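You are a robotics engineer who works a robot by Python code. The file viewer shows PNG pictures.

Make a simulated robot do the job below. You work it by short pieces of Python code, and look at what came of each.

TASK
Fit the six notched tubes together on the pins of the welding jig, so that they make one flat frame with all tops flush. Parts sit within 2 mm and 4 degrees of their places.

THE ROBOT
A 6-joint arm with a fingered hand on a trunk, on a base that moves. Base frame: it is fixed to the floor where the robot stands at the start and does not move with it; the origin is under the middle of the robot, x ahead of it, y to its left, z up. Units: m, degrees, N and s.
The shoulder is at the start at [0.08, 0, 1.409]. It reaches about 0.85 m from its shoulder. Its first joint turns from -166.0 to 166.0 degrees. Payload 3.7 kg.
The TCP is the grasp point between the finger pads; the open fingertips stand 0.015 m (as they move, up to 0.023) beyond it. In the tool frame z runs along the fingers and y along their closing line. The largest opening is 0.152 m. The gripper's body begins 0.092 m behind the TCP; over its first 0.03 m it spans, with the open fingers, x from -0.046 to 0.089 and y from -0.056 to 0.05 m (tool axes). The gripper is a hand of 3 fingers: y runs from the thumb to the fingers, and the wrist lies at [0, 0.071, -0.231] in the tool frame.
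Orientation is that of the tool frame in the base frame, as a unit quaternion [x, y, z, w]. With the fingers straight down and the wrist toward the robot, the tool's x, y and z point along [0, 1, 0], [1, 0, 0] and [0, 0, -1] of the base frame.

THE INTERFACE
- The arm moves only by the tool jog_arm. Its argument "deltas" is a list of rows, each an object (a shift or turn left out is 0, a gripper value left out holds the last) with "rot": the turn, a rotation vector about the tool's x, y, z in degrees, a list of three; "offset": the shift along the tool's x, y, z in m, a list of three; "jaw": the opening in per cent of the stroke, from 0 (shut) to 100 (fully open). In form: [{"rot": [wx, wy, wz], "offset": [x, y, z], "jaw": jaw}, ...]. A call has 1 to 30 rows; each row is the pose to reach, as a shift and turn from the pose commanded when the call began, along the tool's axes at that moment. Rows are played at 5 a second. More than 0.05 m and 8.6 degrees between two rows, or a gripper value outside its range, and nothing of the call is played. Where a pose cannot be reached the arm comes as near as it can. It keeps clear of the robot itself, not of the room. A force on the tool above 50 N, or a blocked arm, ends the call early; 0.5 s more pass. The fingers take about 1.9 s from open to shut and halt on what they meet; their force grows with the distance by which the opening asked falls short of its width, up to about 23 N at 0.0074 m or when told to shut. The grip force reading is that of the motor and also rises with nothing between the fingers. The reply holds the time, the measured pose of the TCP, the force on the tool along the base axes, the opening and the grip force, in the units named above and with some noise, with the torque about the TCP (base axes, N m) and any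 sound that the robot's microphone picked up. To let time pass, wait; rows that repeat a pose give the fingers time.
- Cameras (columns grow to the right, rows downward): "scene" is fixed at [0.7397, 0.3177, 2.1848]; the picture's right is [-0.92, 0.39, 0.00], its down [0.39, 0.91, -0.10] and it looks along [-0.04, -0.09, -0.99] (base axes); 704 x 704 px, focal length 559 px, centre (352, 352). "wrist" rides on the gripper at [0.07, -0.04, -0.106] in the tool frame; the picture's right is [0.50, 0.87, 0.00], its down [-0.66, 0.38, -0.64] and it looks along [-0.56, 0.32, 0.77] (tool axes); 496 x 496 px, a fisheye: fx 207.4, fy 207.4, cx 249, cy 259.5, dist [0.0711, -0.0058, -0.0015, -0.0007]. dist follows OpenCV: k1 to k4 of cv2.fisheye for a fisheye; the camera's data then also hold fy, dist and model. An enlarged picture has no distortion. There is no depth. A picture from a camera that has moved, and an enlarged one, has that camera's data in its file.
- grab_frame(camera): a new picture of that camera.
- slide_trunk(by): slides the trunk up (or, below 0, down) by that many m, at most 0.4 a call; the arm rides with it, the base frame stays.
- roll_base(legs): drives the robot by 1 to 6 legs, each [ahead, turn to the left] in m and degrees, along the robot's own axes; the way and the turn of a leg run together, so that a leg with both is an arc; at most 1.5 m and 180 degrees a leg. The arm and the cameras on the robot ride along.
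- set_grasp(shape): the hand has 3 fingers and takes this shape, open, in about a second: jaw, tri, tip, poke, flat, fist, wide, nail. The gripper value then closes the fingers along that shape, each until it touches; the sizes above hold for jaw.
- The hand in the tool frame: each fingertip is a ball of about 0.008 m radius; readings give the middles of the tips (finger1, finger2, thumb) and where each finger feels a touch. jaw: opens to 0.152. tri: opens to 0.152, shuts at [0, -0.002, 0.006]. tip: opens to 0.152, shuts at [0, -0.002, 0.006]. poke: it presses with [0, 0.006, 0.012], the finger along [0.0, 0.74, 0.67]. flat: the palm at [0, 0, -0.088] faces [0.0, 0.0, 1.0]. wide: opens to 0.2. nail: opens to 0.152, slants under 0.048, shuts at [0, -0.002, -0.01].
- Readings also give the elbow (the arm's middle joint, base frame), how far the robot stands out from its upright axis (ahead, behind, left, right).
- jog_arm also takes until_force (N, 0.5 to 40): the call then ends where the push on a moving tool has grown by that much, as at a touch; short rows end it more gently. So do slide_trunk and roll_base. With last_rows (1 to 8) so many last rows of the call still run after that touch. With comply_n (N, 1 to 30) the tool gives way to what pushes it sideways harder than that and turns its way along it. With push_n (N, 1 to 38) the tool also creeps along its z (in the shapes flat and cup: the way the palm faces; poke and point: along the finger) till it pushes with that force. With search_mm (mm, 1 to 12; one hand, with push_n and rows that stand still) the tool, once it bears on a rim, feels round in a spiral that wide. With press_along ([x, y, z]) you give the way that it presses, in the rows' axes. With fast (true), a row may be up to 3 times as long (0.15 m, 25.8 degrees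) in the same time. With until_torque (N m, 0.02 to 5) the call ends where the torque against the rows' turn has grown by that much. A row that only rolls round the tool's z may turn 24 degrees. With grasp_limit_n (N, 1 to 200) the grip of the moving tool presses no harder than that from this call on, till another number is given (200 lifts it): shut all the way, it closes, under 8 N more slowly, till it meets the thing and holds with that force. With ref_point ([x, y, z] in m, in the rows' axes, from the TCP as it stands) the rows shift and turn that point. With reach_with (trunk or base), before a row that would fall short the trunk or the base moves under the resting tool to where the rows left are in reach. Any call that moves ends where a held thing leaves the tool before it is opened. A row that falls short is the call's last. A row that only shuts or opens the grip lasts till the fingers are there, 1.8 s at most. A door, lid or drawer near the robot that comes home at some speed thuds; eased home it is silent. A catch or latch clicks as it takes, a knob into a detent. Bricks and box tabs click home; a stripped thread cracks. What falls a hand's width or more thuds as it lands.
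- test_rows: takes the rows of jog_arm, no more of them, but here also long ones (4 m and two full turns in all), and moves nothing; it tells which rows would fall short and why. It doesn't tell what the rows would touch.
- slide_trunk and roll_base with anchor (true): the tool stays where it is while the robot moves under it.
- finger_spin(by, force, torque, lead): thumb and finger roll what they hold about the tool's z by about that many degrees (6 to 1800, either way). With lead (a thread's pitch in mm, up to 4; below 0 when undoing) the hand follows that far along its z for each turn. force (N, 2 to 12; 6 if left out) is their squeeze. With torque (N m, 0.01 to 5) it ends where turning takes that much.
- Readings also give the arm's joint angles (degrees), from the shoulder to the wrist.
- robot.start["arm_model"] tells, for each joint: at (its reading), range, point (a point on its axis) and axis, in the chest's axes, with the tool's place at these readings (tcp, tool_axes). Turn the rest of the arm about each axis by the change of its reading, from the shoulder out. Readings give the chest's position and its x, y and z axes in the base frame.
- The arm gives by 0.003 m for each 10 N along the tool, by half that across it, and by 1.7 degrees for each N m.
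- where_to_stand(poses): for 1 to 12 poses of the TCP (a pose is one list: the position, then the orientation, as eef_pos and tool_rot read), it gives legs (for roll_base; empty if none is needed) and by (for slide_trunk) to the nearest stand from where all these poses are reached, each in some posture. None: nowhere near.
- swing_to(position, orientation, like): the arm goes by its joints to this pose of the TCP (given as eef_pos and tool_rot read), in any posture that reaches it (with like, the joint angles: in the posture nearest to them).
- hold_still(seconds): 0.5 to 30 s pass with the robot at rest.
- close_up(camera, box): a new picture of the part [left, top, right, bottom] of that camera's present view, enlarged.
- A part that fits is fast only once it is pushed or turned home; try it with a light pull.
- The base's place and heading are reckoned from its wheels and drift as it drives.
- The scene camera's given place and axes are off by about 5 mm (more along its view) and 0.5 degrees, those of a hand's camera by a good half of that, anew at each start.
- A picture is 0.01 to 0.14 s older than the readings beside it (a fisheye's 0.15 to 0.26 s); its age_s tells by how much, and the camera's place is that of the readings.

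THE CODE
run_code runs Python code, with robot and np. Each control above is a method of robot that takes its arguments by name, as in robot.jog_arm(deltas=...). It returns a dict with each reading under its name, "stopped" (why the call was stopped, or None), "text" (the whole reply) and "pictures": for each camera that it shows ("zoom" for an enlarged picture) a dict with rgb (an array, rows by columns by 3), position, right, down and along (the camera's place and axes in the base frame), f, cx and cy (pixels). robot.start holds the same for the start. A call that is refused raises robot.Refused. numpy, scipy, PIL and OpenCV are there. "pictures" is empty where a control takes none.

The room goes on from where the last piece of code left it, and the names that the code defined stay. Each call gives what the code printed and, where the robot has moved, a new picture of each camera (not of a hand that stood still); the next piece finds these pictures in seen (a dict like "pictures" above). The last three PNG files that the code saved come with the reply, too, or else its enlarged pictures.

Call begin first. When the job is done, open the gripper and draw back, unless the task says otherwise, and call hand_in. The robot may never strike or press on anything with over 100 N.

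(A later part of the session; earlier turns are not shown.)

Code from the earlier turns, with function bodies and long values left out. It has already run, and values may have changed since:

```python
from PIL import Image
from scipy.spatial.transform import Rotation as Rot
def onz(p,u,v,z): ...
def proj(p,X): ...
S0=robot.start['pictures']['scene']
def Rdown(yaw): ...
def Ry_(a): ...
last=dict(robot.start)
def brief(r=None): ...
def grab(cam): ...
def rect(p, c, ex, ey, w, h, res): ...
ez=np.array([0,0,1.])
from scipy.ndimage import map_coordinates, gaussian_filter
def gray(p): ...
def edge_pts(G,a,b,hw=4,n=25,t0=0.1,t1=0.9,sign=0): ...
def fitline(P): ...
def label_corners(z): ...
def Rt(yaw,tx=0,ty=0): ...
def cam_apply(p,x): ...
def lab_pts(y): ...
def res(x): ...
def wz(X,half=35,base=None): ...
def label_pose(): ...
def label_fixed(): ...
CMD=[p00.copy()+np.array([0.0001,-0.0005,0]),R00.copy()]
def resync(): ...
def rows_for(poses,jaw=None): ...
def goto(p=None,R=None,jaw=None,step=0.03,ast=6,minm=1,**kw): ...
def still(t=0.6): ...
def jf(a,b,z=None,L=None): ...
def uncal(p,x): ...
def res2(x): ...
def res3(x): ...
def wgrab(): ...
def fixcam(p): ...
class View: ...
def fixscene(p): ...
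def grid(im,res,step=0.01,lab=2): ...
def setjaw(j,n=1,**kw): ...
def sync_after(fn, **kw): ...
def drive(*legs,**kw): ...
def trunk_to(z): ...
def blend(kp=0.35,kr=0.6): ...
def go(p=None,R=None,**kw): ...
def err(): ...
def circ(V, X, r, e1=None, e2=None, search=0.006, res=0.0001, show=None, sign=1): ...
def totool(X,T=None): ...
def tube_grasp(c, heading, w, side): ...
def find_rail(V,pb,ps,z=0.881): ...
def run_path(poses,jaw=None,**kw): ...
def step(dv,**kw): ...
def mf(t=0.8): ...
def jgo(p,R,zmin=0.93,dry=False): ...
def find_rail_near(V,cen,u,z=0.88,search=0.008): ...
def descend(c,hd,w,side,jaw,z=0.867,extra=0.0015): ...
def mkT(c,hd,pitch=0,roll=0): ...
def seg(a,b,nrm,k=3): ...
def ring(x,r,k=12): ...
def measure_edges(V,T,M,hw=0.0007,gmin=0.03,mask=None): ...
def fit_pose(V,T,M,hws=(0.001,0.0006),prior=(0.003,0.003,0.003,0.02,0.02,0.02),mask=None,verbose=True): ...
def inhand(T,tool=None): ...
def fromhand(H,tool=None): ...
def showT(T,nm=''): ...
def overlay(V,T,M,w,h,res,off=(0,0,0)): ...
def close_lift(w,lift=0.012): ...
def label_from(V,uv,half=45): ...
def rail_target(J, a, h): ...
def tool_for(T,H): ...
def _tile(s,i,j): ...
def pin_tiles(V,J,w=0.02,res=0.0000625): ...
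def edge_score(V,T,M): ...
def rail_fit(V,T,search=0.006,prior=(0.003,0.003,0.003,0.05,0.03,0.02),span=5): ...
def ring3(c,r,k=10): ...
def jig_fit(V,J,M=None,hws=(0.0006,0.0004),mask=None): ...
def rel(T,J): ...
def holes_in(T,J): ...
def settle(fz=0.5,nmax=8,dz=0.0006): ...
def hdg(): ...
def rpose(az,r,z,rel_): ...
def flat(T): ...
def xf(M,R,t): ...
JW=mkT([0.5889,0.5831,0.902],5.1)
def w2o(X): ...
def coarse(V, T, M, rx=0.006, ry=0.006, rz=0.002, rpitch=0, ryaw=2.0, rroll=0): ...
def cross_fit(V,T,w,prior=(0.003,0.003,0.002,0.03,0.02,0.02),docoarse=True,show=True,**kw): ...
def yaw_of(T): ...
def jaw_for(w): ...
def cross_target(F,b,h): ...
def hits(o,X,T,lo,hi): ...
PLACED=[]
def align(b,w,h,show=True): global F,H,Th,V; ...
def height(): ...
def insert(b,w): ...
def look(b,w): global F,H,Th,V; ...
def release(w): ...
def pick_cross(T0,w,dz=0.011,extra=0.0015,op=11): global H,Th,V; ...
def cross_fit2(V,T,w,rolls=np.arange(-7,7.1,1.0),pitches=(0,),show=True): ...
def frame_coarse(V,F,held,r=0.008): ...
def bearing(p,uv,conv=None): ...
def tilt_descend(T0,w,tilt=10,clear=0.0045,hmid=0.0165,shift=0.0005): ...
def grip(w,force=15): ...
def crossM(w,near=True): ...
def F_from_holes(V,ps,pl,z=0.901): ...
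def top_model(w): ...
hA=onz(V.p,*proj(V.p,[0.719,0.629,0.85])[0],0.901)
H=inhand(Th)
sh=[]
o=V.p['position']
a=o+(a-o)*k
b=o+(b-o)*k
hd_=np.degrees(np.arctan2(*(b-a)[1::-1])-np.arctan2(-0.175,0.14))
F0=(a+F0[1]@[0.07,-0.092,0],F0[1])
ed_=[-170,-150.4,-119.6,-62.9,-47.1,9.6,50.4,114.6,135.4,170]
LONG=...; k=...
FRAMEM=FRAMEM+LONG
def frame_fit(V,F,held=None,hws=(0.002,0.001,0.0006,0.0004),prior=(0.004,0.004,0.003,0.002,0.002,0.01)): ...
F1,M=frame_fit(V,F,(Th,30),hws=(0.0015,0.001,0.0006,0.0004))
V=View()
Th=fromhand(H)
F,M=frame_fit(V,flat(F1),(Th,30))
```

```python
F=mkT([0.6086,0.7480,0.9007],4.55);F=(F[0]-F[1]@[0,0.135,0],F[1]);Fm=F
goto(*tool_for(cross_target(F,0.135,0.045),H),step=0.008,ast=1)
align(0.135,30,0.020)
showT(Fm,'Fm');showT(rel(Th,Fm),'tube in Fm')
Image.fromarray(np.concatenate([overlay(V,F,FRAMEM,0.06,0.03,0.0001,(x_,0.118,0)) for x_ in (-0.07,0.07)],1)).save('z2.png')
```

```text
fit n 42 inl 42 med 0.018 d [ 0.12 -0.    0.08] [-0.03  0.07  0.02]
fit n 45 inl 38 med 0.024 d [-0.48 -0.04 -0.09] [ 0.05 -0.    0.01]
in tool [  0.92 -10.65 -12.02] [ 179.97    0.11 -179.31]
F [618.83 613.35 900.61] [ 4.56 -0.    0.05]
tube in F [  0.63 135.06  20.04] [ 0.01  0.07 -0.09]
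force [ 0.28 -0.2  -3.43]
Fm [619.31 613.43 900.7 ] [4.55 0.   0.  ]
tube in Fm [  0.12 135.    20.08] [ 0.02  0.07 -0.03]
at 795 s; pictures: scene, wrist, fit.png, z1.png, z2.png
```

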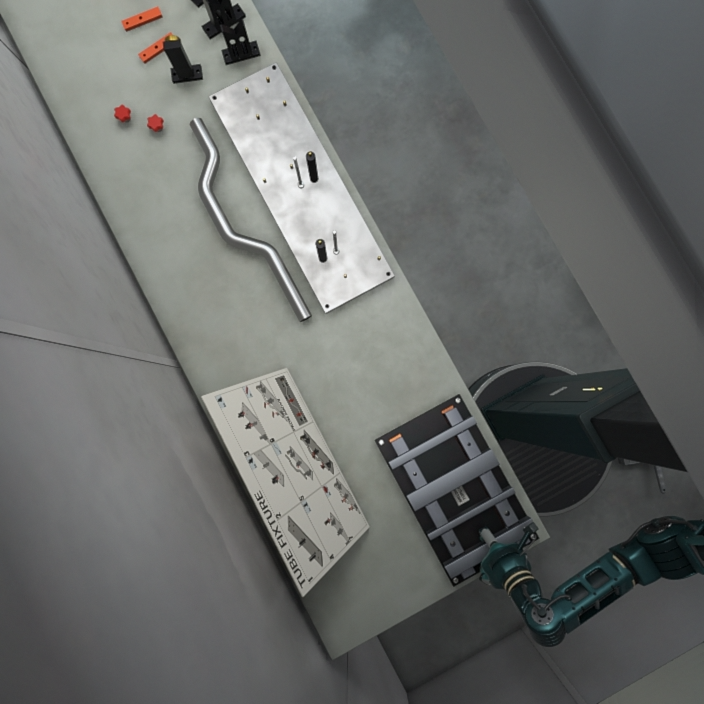

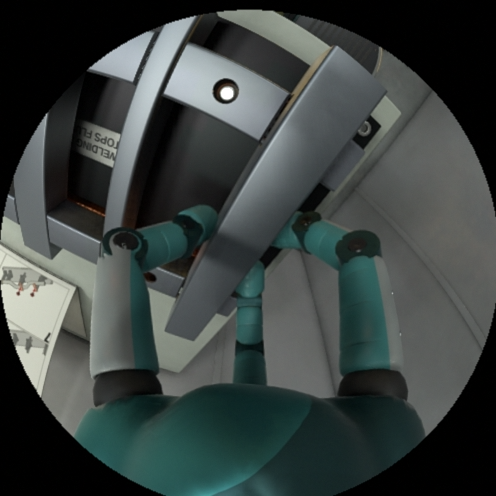

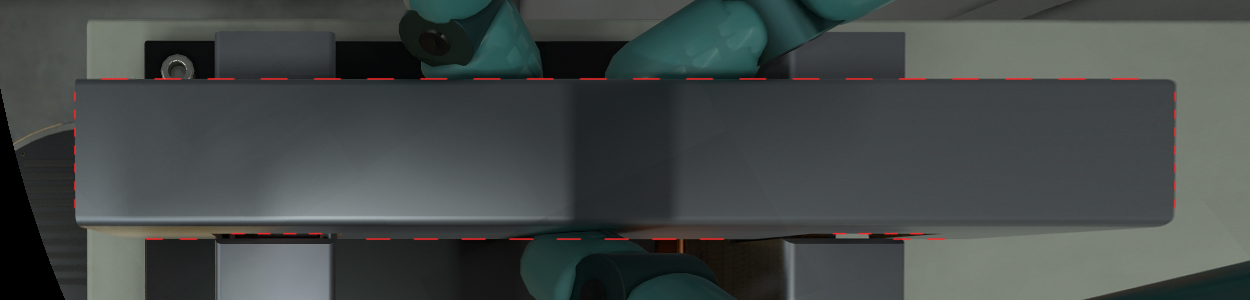

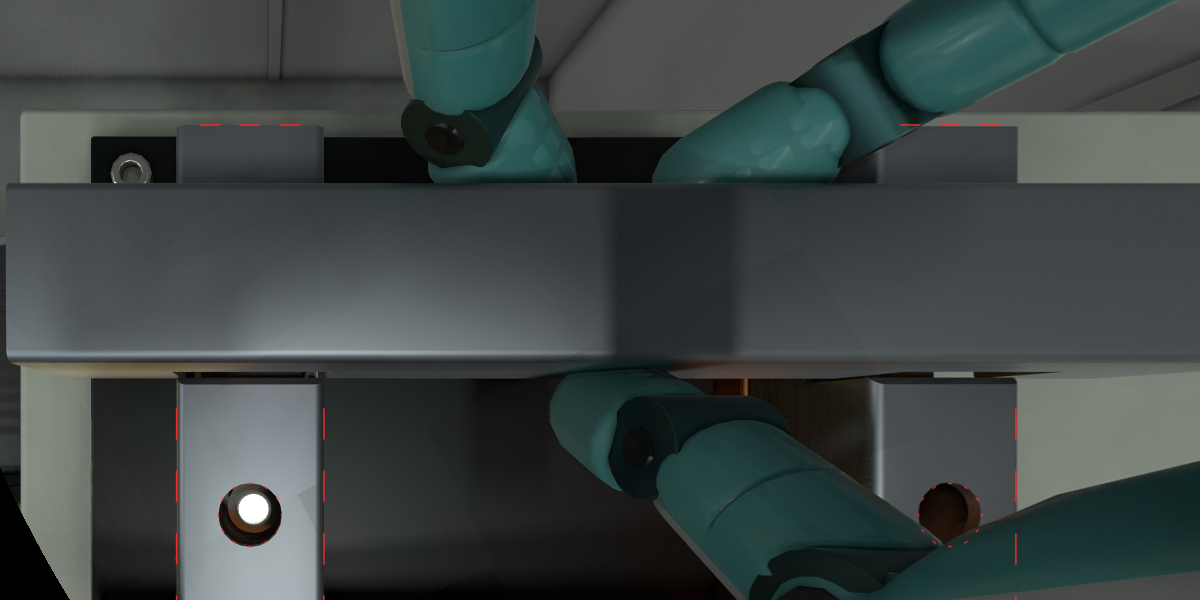

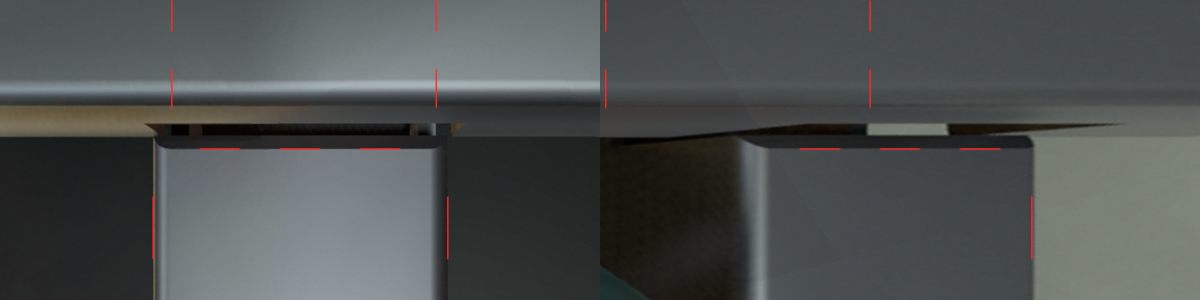

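```python
F=(F[0]+F[1]@[0.0001,0,0],F[1])
insert(0.135,30)
if height()<0.002: ok=settle(fz=2.5)
look(0.135,30)
```

```text
(array([ 0.75,  1.6 , -1.07]), array([ 0.  , -0.17,  0.09])) h 9.0
(array([ 1.83,  1.97, -1.  ]), array([-0.07,  0.  ,  0.02])) h -1.0
  z 0.8870 [0.19 2.48 1.52] [-0.12  0.01  0.07]
  z 0.8864 [0.24 2.26 1.94] [-0.12  0.03  0.08]
  z 0.8858 [0.12 2.78 2.76] [-0.12  0.03  0.07]
fit n 40 inl 36 med 0.028 d [0.18 0.14 0.22] [-0.82  0.13  0.06]
fit n 48 inl 44 med 0.016 d [ 0.16 -0.84 -2.56] [ 0.    0.3  -0.08]
in tool [  0.85 -11.59 -11.83] [-179.89   -0.02  179.87]
F [619.15 612.54 898.05] [4.48 0.3  0.05]
tube in F [ -0.27 134.89  -0.42] [-0.06 -0.17 -0.82]
at 807 s; pictures: scene, wrist, fit.png, z1.png
```

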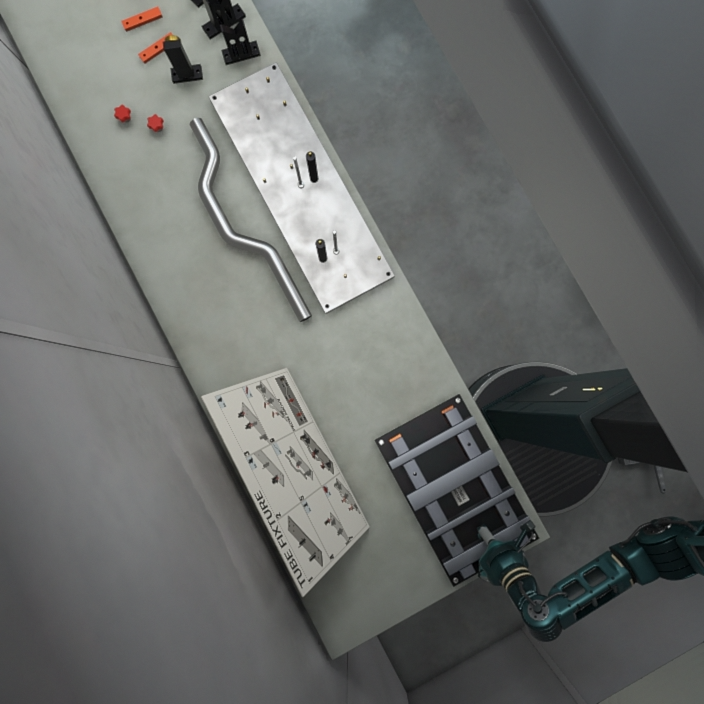

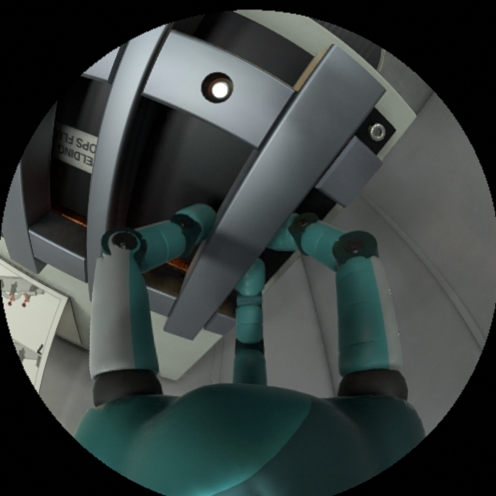

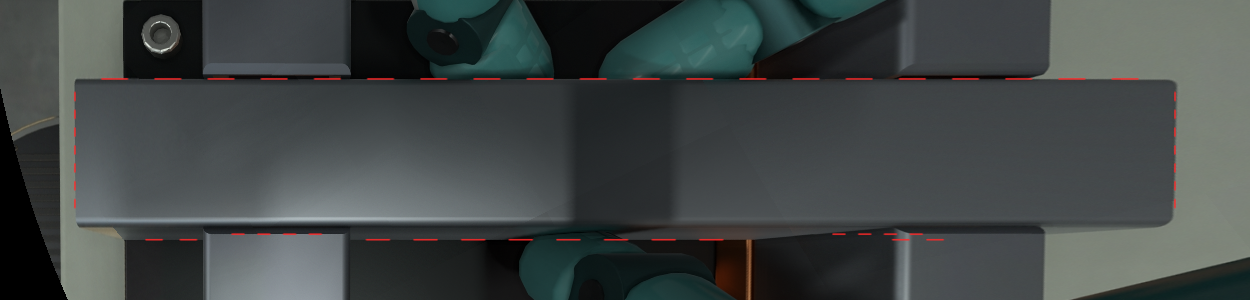

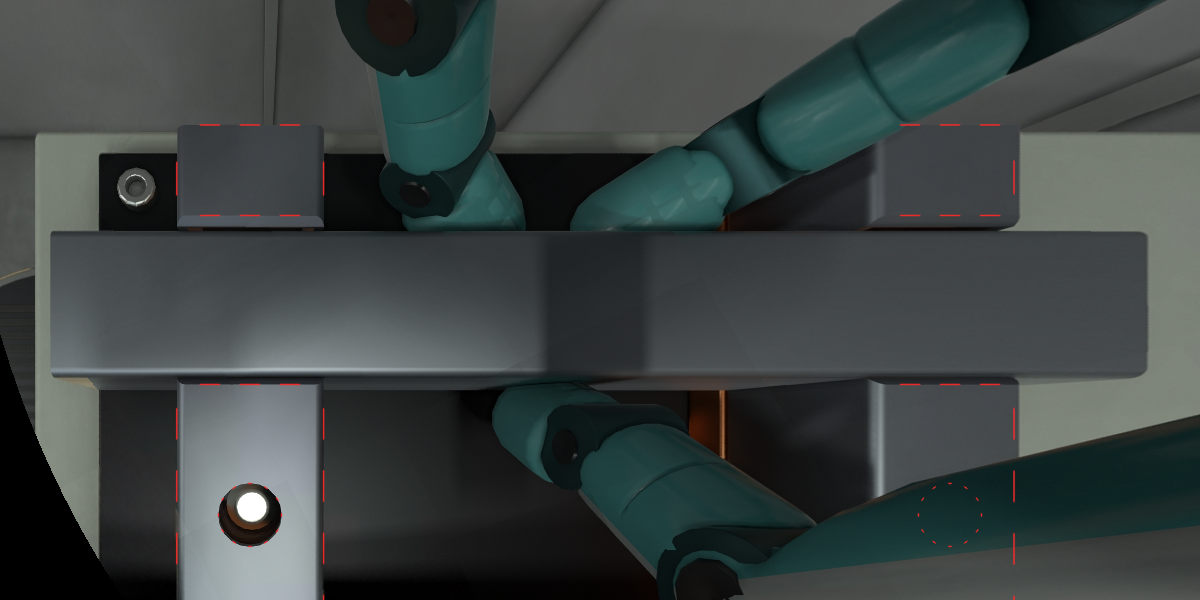

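```python
j=jaw_for(0.03);setjaw(j-3,2);setjaw(j+2,2);setjaw(j+6,3);still();print('touch',last.get('touch'),last['mean force'])
goto(CMD[0]+[0,0,0.04],step=0.008,until_force=5);blend();print(mf())
PLACED.append((0.135,30));F=flat((np.r_[F[0][:2],0.9007],F[1]))
go(CMD[0]+[0,0,0.05],Rdown(100));setjaw(100,3)
go(F[0]+F[1]@[-0.13,-0.02,0.10],Rdown(135));still();brief()
V=View()
```

```text
touch None [0.09, 0.23, -0.19]
(array([ 0.29, -0.09, -0.33]), array([ 0.  ,  0.03, -0.01]))
p [0.4902 0.5824 1.0025] yaw 135.03 z [-0.0011 -0.0026 -1.    ] F [-0.7, -0.6, -0.5] T [0.0, 0.0, -0.01] gap 0.1522 gf 0.0 stop None
   q [128.6, -1.6, 0.0, 121.5, -7.4, -80.6, -170.2] base [0.2243, 0.7044, 95.0] chest z 1.4758 t 820.6
at 821 s; pictures: scene, wrist
```

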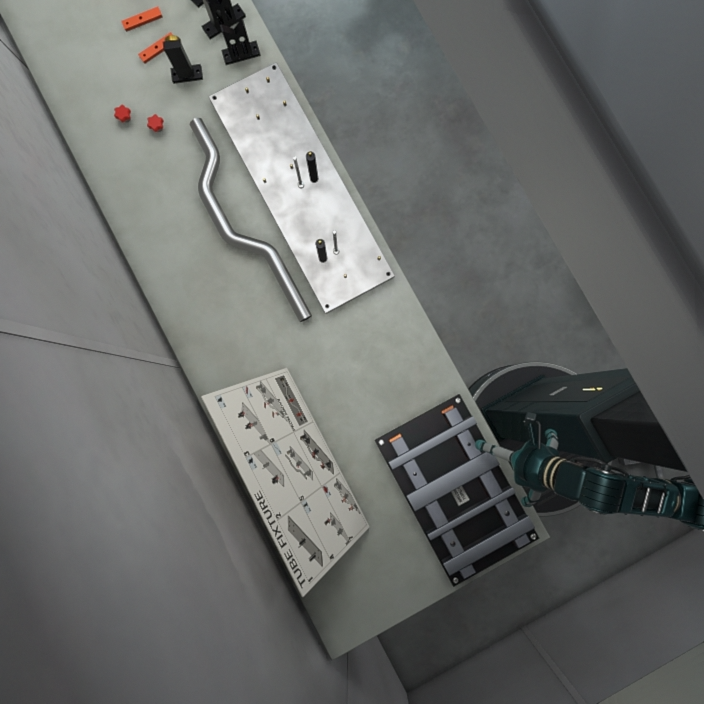

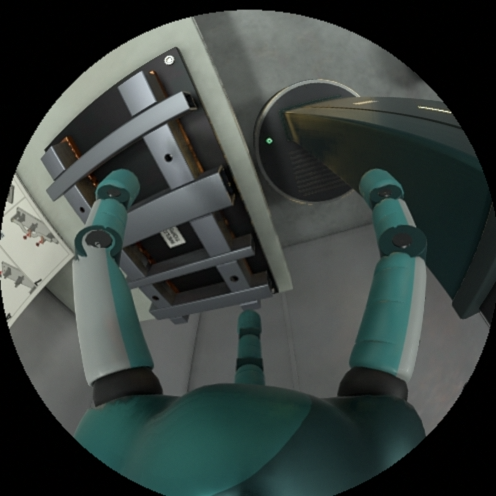

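```python
go(F[0]+F[1]@[-0.03,0.10,0.12],Rdown(135))
drive((-0.62,0));blend()
go(F[0]+F[1]@[-0.02,-0.32,0.10],Rdown(160))
go(F[0]+F[1]@[-0.02,-0.30,0.01],Rt(160,0,0));still();brief()
V=View()
```

```text
sync err [-0.5 -0.7  0.3] [-0.02  0.07  0.03]
p [0.6219 0.3122 0.9122] yaw 159.89 z [-0.0062  0.0054 -1.    ] F [-0.5, 0.2, 0.1] T [-0.04, -0.03, 0.03] gap 0.1522 gf 0.0 stop None
   q [65.3, 5.6, 0.0, 92.9, -30.3, -72.6, -128.3] base [0.2769, 0.0973, 94.6] chest z 1.4756 t 831.3
at 831 s; pictures: scene, wrist
```

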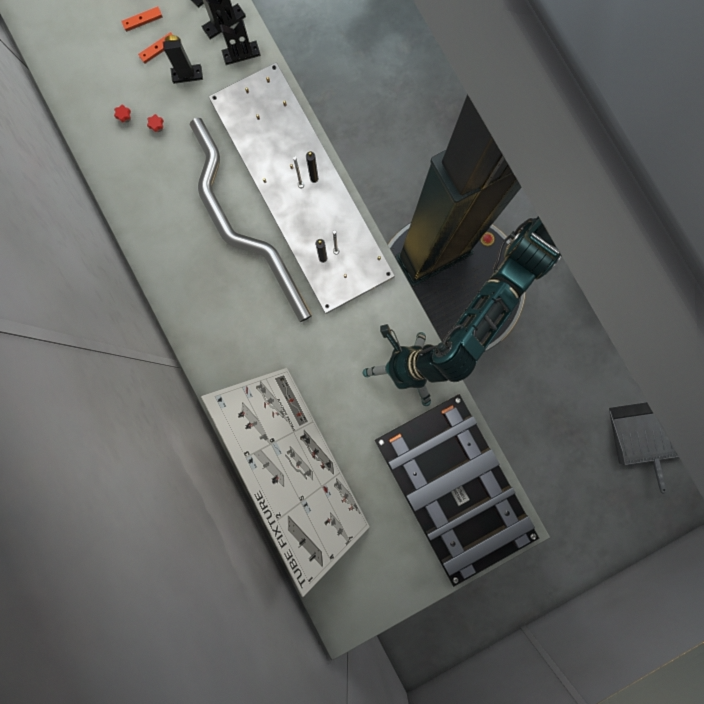

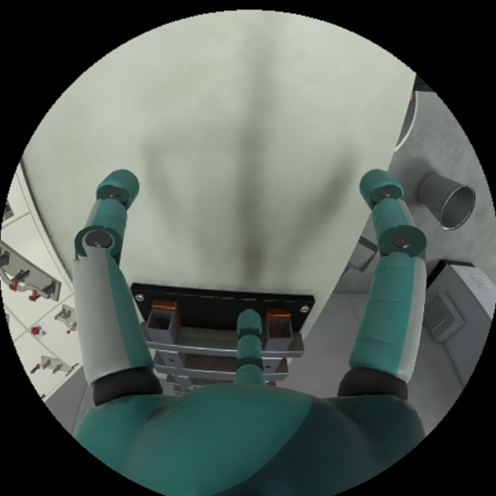

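```python
R=Rot.from_rotvec(F[1][:,0]*np.radians(28)).as_matrix()@Rdown(160)
go(F[0]+F[1]@[-0.02,-0.27,0.02],R);still();brief()
V=View()
uv=proj(V.p,np.array([F[0]+F[1]@[a_,b_,z_] for a_ in (-.115,.115) for b_ in (-.175,.175) for z_ in (0,-0.04)]));print(uv.min(0),uv.max(0))
# virtual pinhole view toward the frame
o=V.p['position'];d=F[0]+F[1]@[0,-0.04,-0.01]-o;d/=np.linalg.norm(d);ex=np.cross(d,ez);ex/=np.linalg.norm(ex);ey=np.cross(d,ex)
Image.fromarray(V.ortho(o+d+ey*0.04,ex,ey,1.0,0.5,0.0008)).save('z1.png')
VS=View('scene',T=108)
Image.fromarray(grid(VS.ortho(JW[0]-[0,0,0.001],JW[1][:,1],JW[1][:,0],0.37,0.25,0.0003),0.0003)).save('z2.png')
```

```text
p [0.6206 0.3421 0.9209] yaw 162.67 z [-0.0364  0.4678 -0.8831] F [-0.8, -0.2, 0.4] T [0.03, 0.04, 0.04] gap 0.1522 gf 0.0 stop None
   q [79.1, 1.2, 0.0, 97.3, 0.8, -61.6, -135.8] base [0.2769, 0.0973, 94.6] chest z 1.4756 t 833.9
[126.1779 230.5657] [324.8358 314.1689]
at 834 s; pictures: scene, wrist, z1.png, z2.png
```

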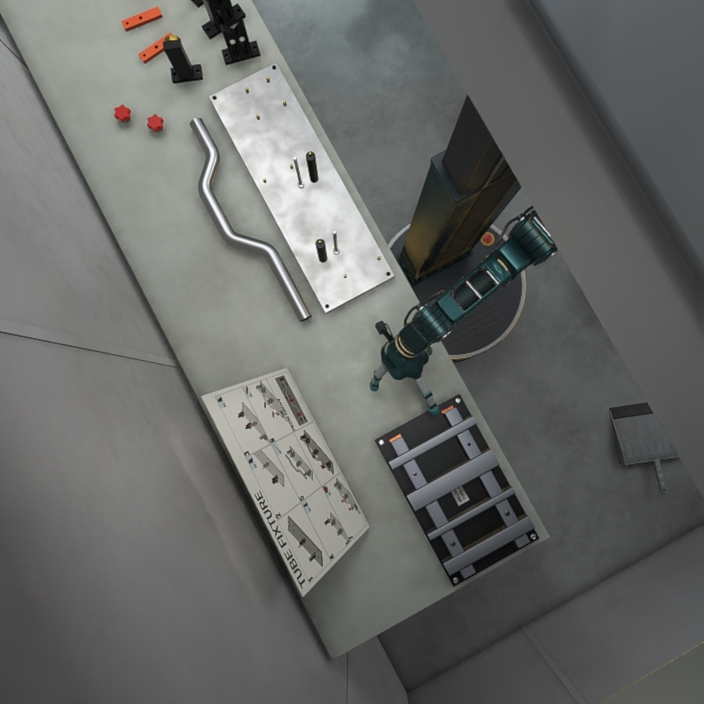

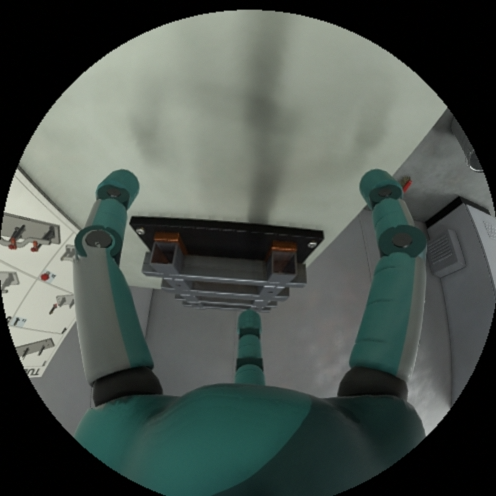

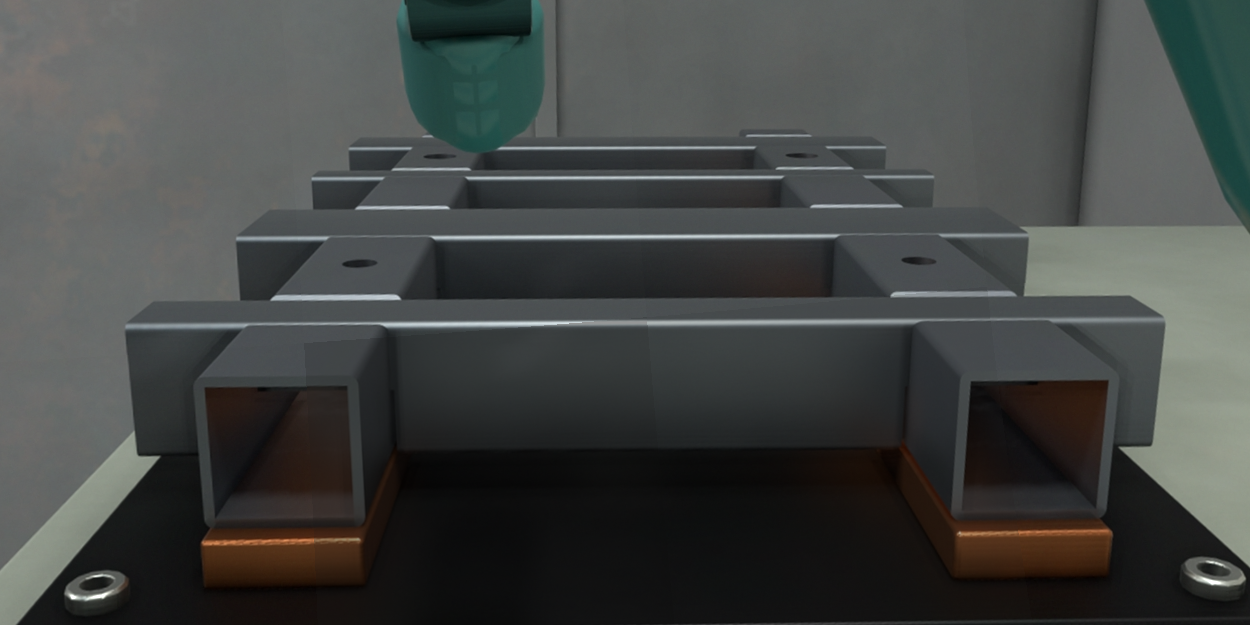

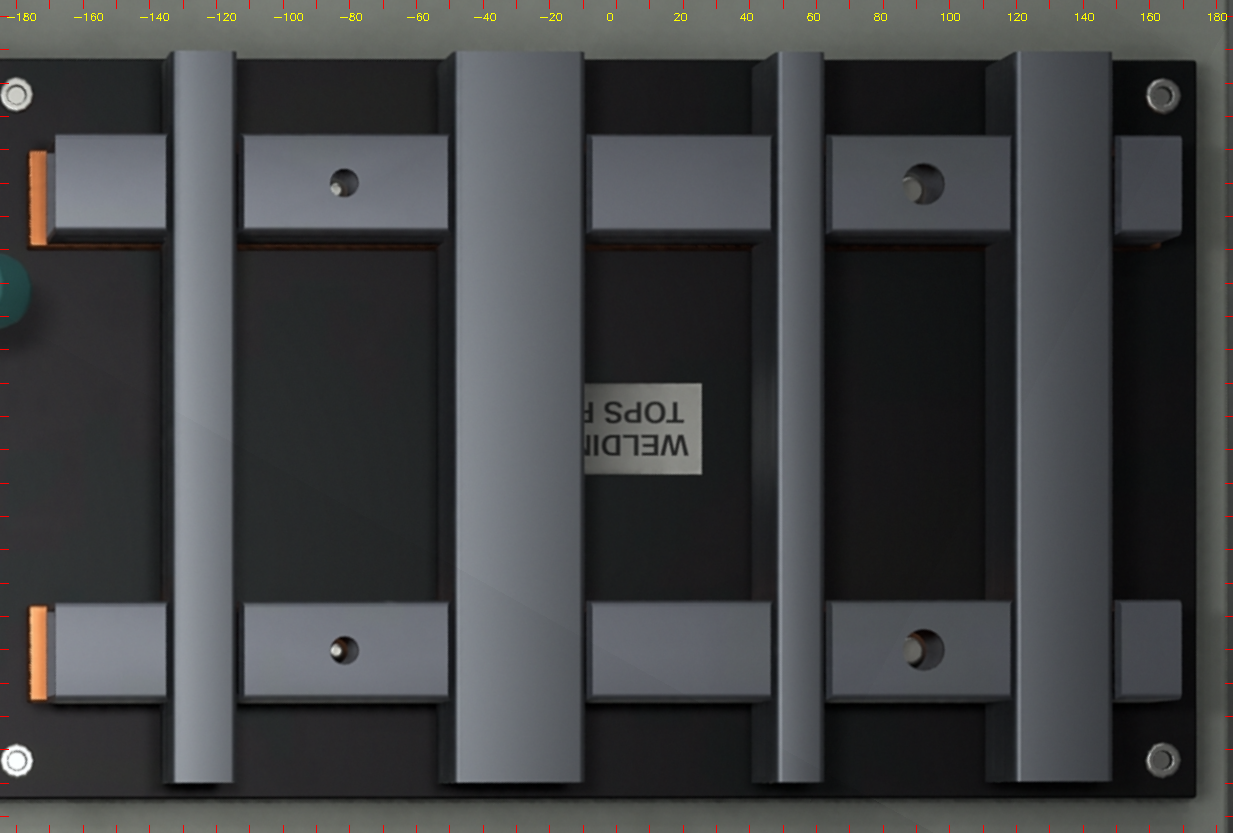

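```python
go(CMD[0]+[0,-0.03,0.10],Rdown(160))
go([0.50,0.42,1.10],Rdown(180));still(2);brief()
S1=grab('scene')
D=np.abs(gaussian_filter(gray(S1),1)-gaussian_filter(gray(S0),1)*np.median(gray(S1)/(gray(S0)+1e-3)))
Image.fromarray(np.concatenate([S0['rgb'],np.repeat((D*4).clip(0,255).astype(np.uint8)[...,None],3,2)],1)).save('z1.png')
```

```text
p [0.4997 0.4205 1.0991] yaw 179.84 z [ 0.      0.0028 -1.    ] F [0.6, -0.5, 0.1] T [-0.03, 0.01, -0.02] gap 0.1522 gf 0.0 stop None
   q [37.8, 11.7, 0.0, 129.4, -35.4, -112.1, -145.3] base [0.2769, 0.0973, 94.6] chest z 1.4756 t 840.1
at 840 s; pictures: scene, wrist, z1.png
```

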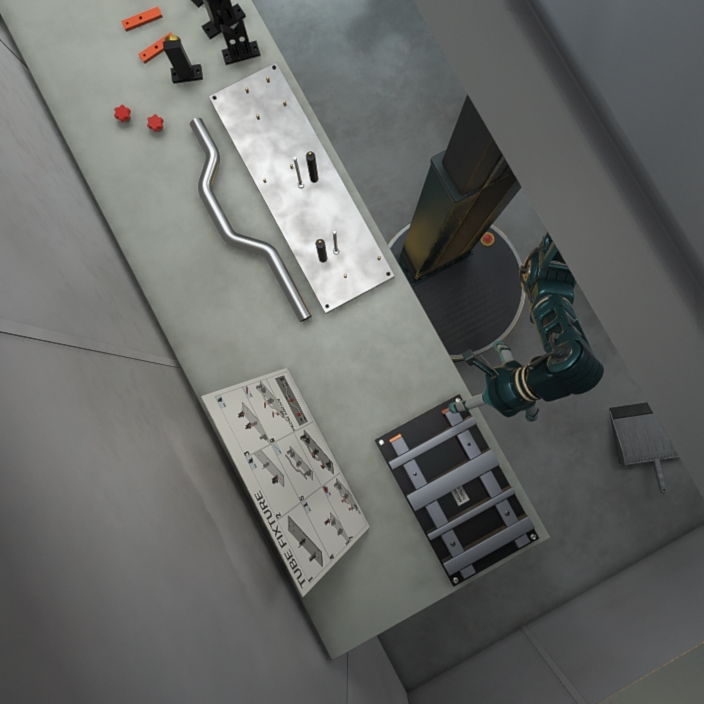

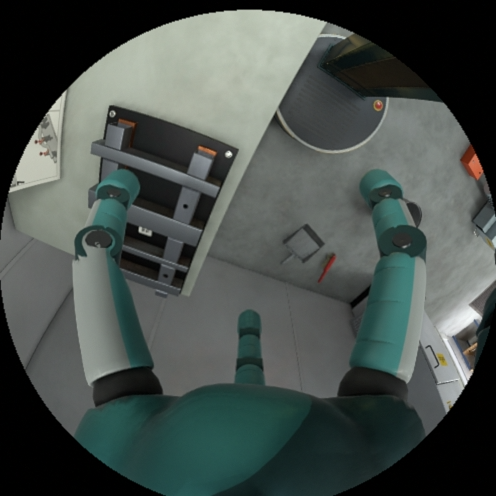

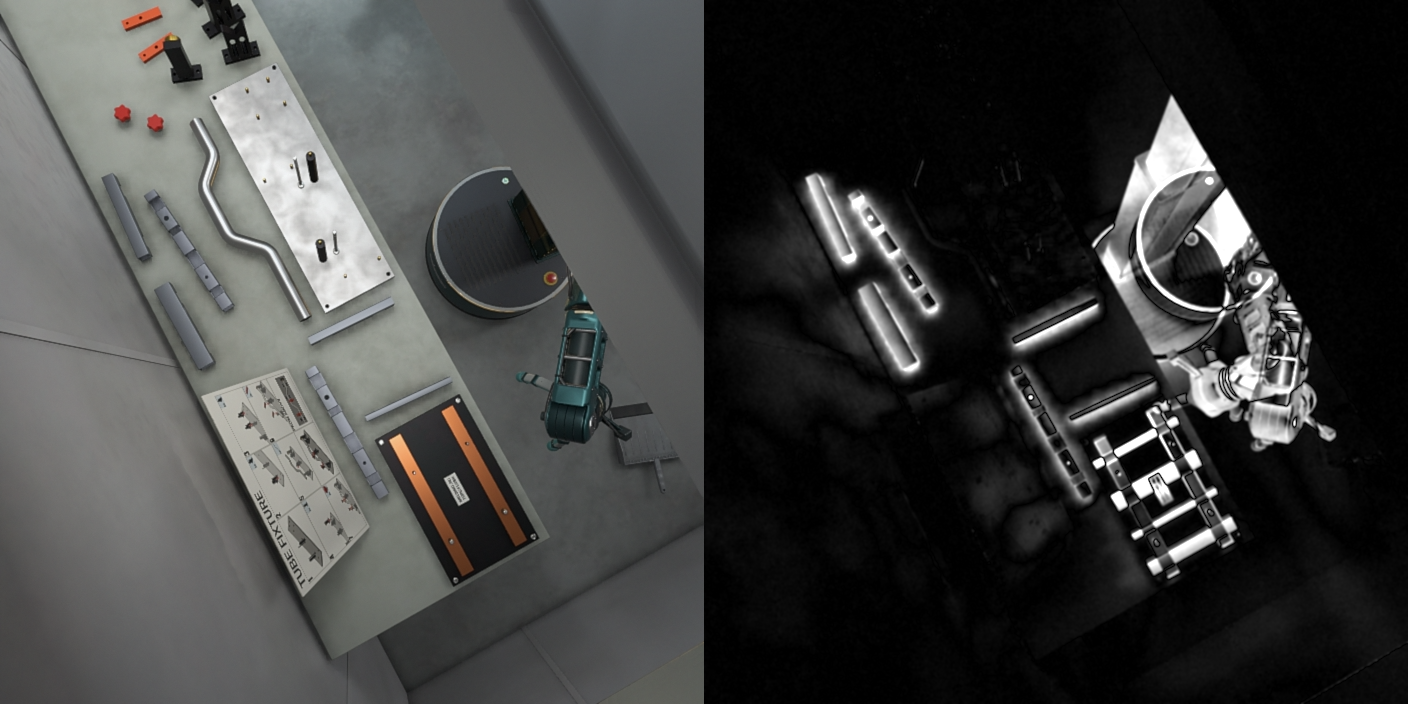

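Request:
hand_in()

```text
Handed in.
```

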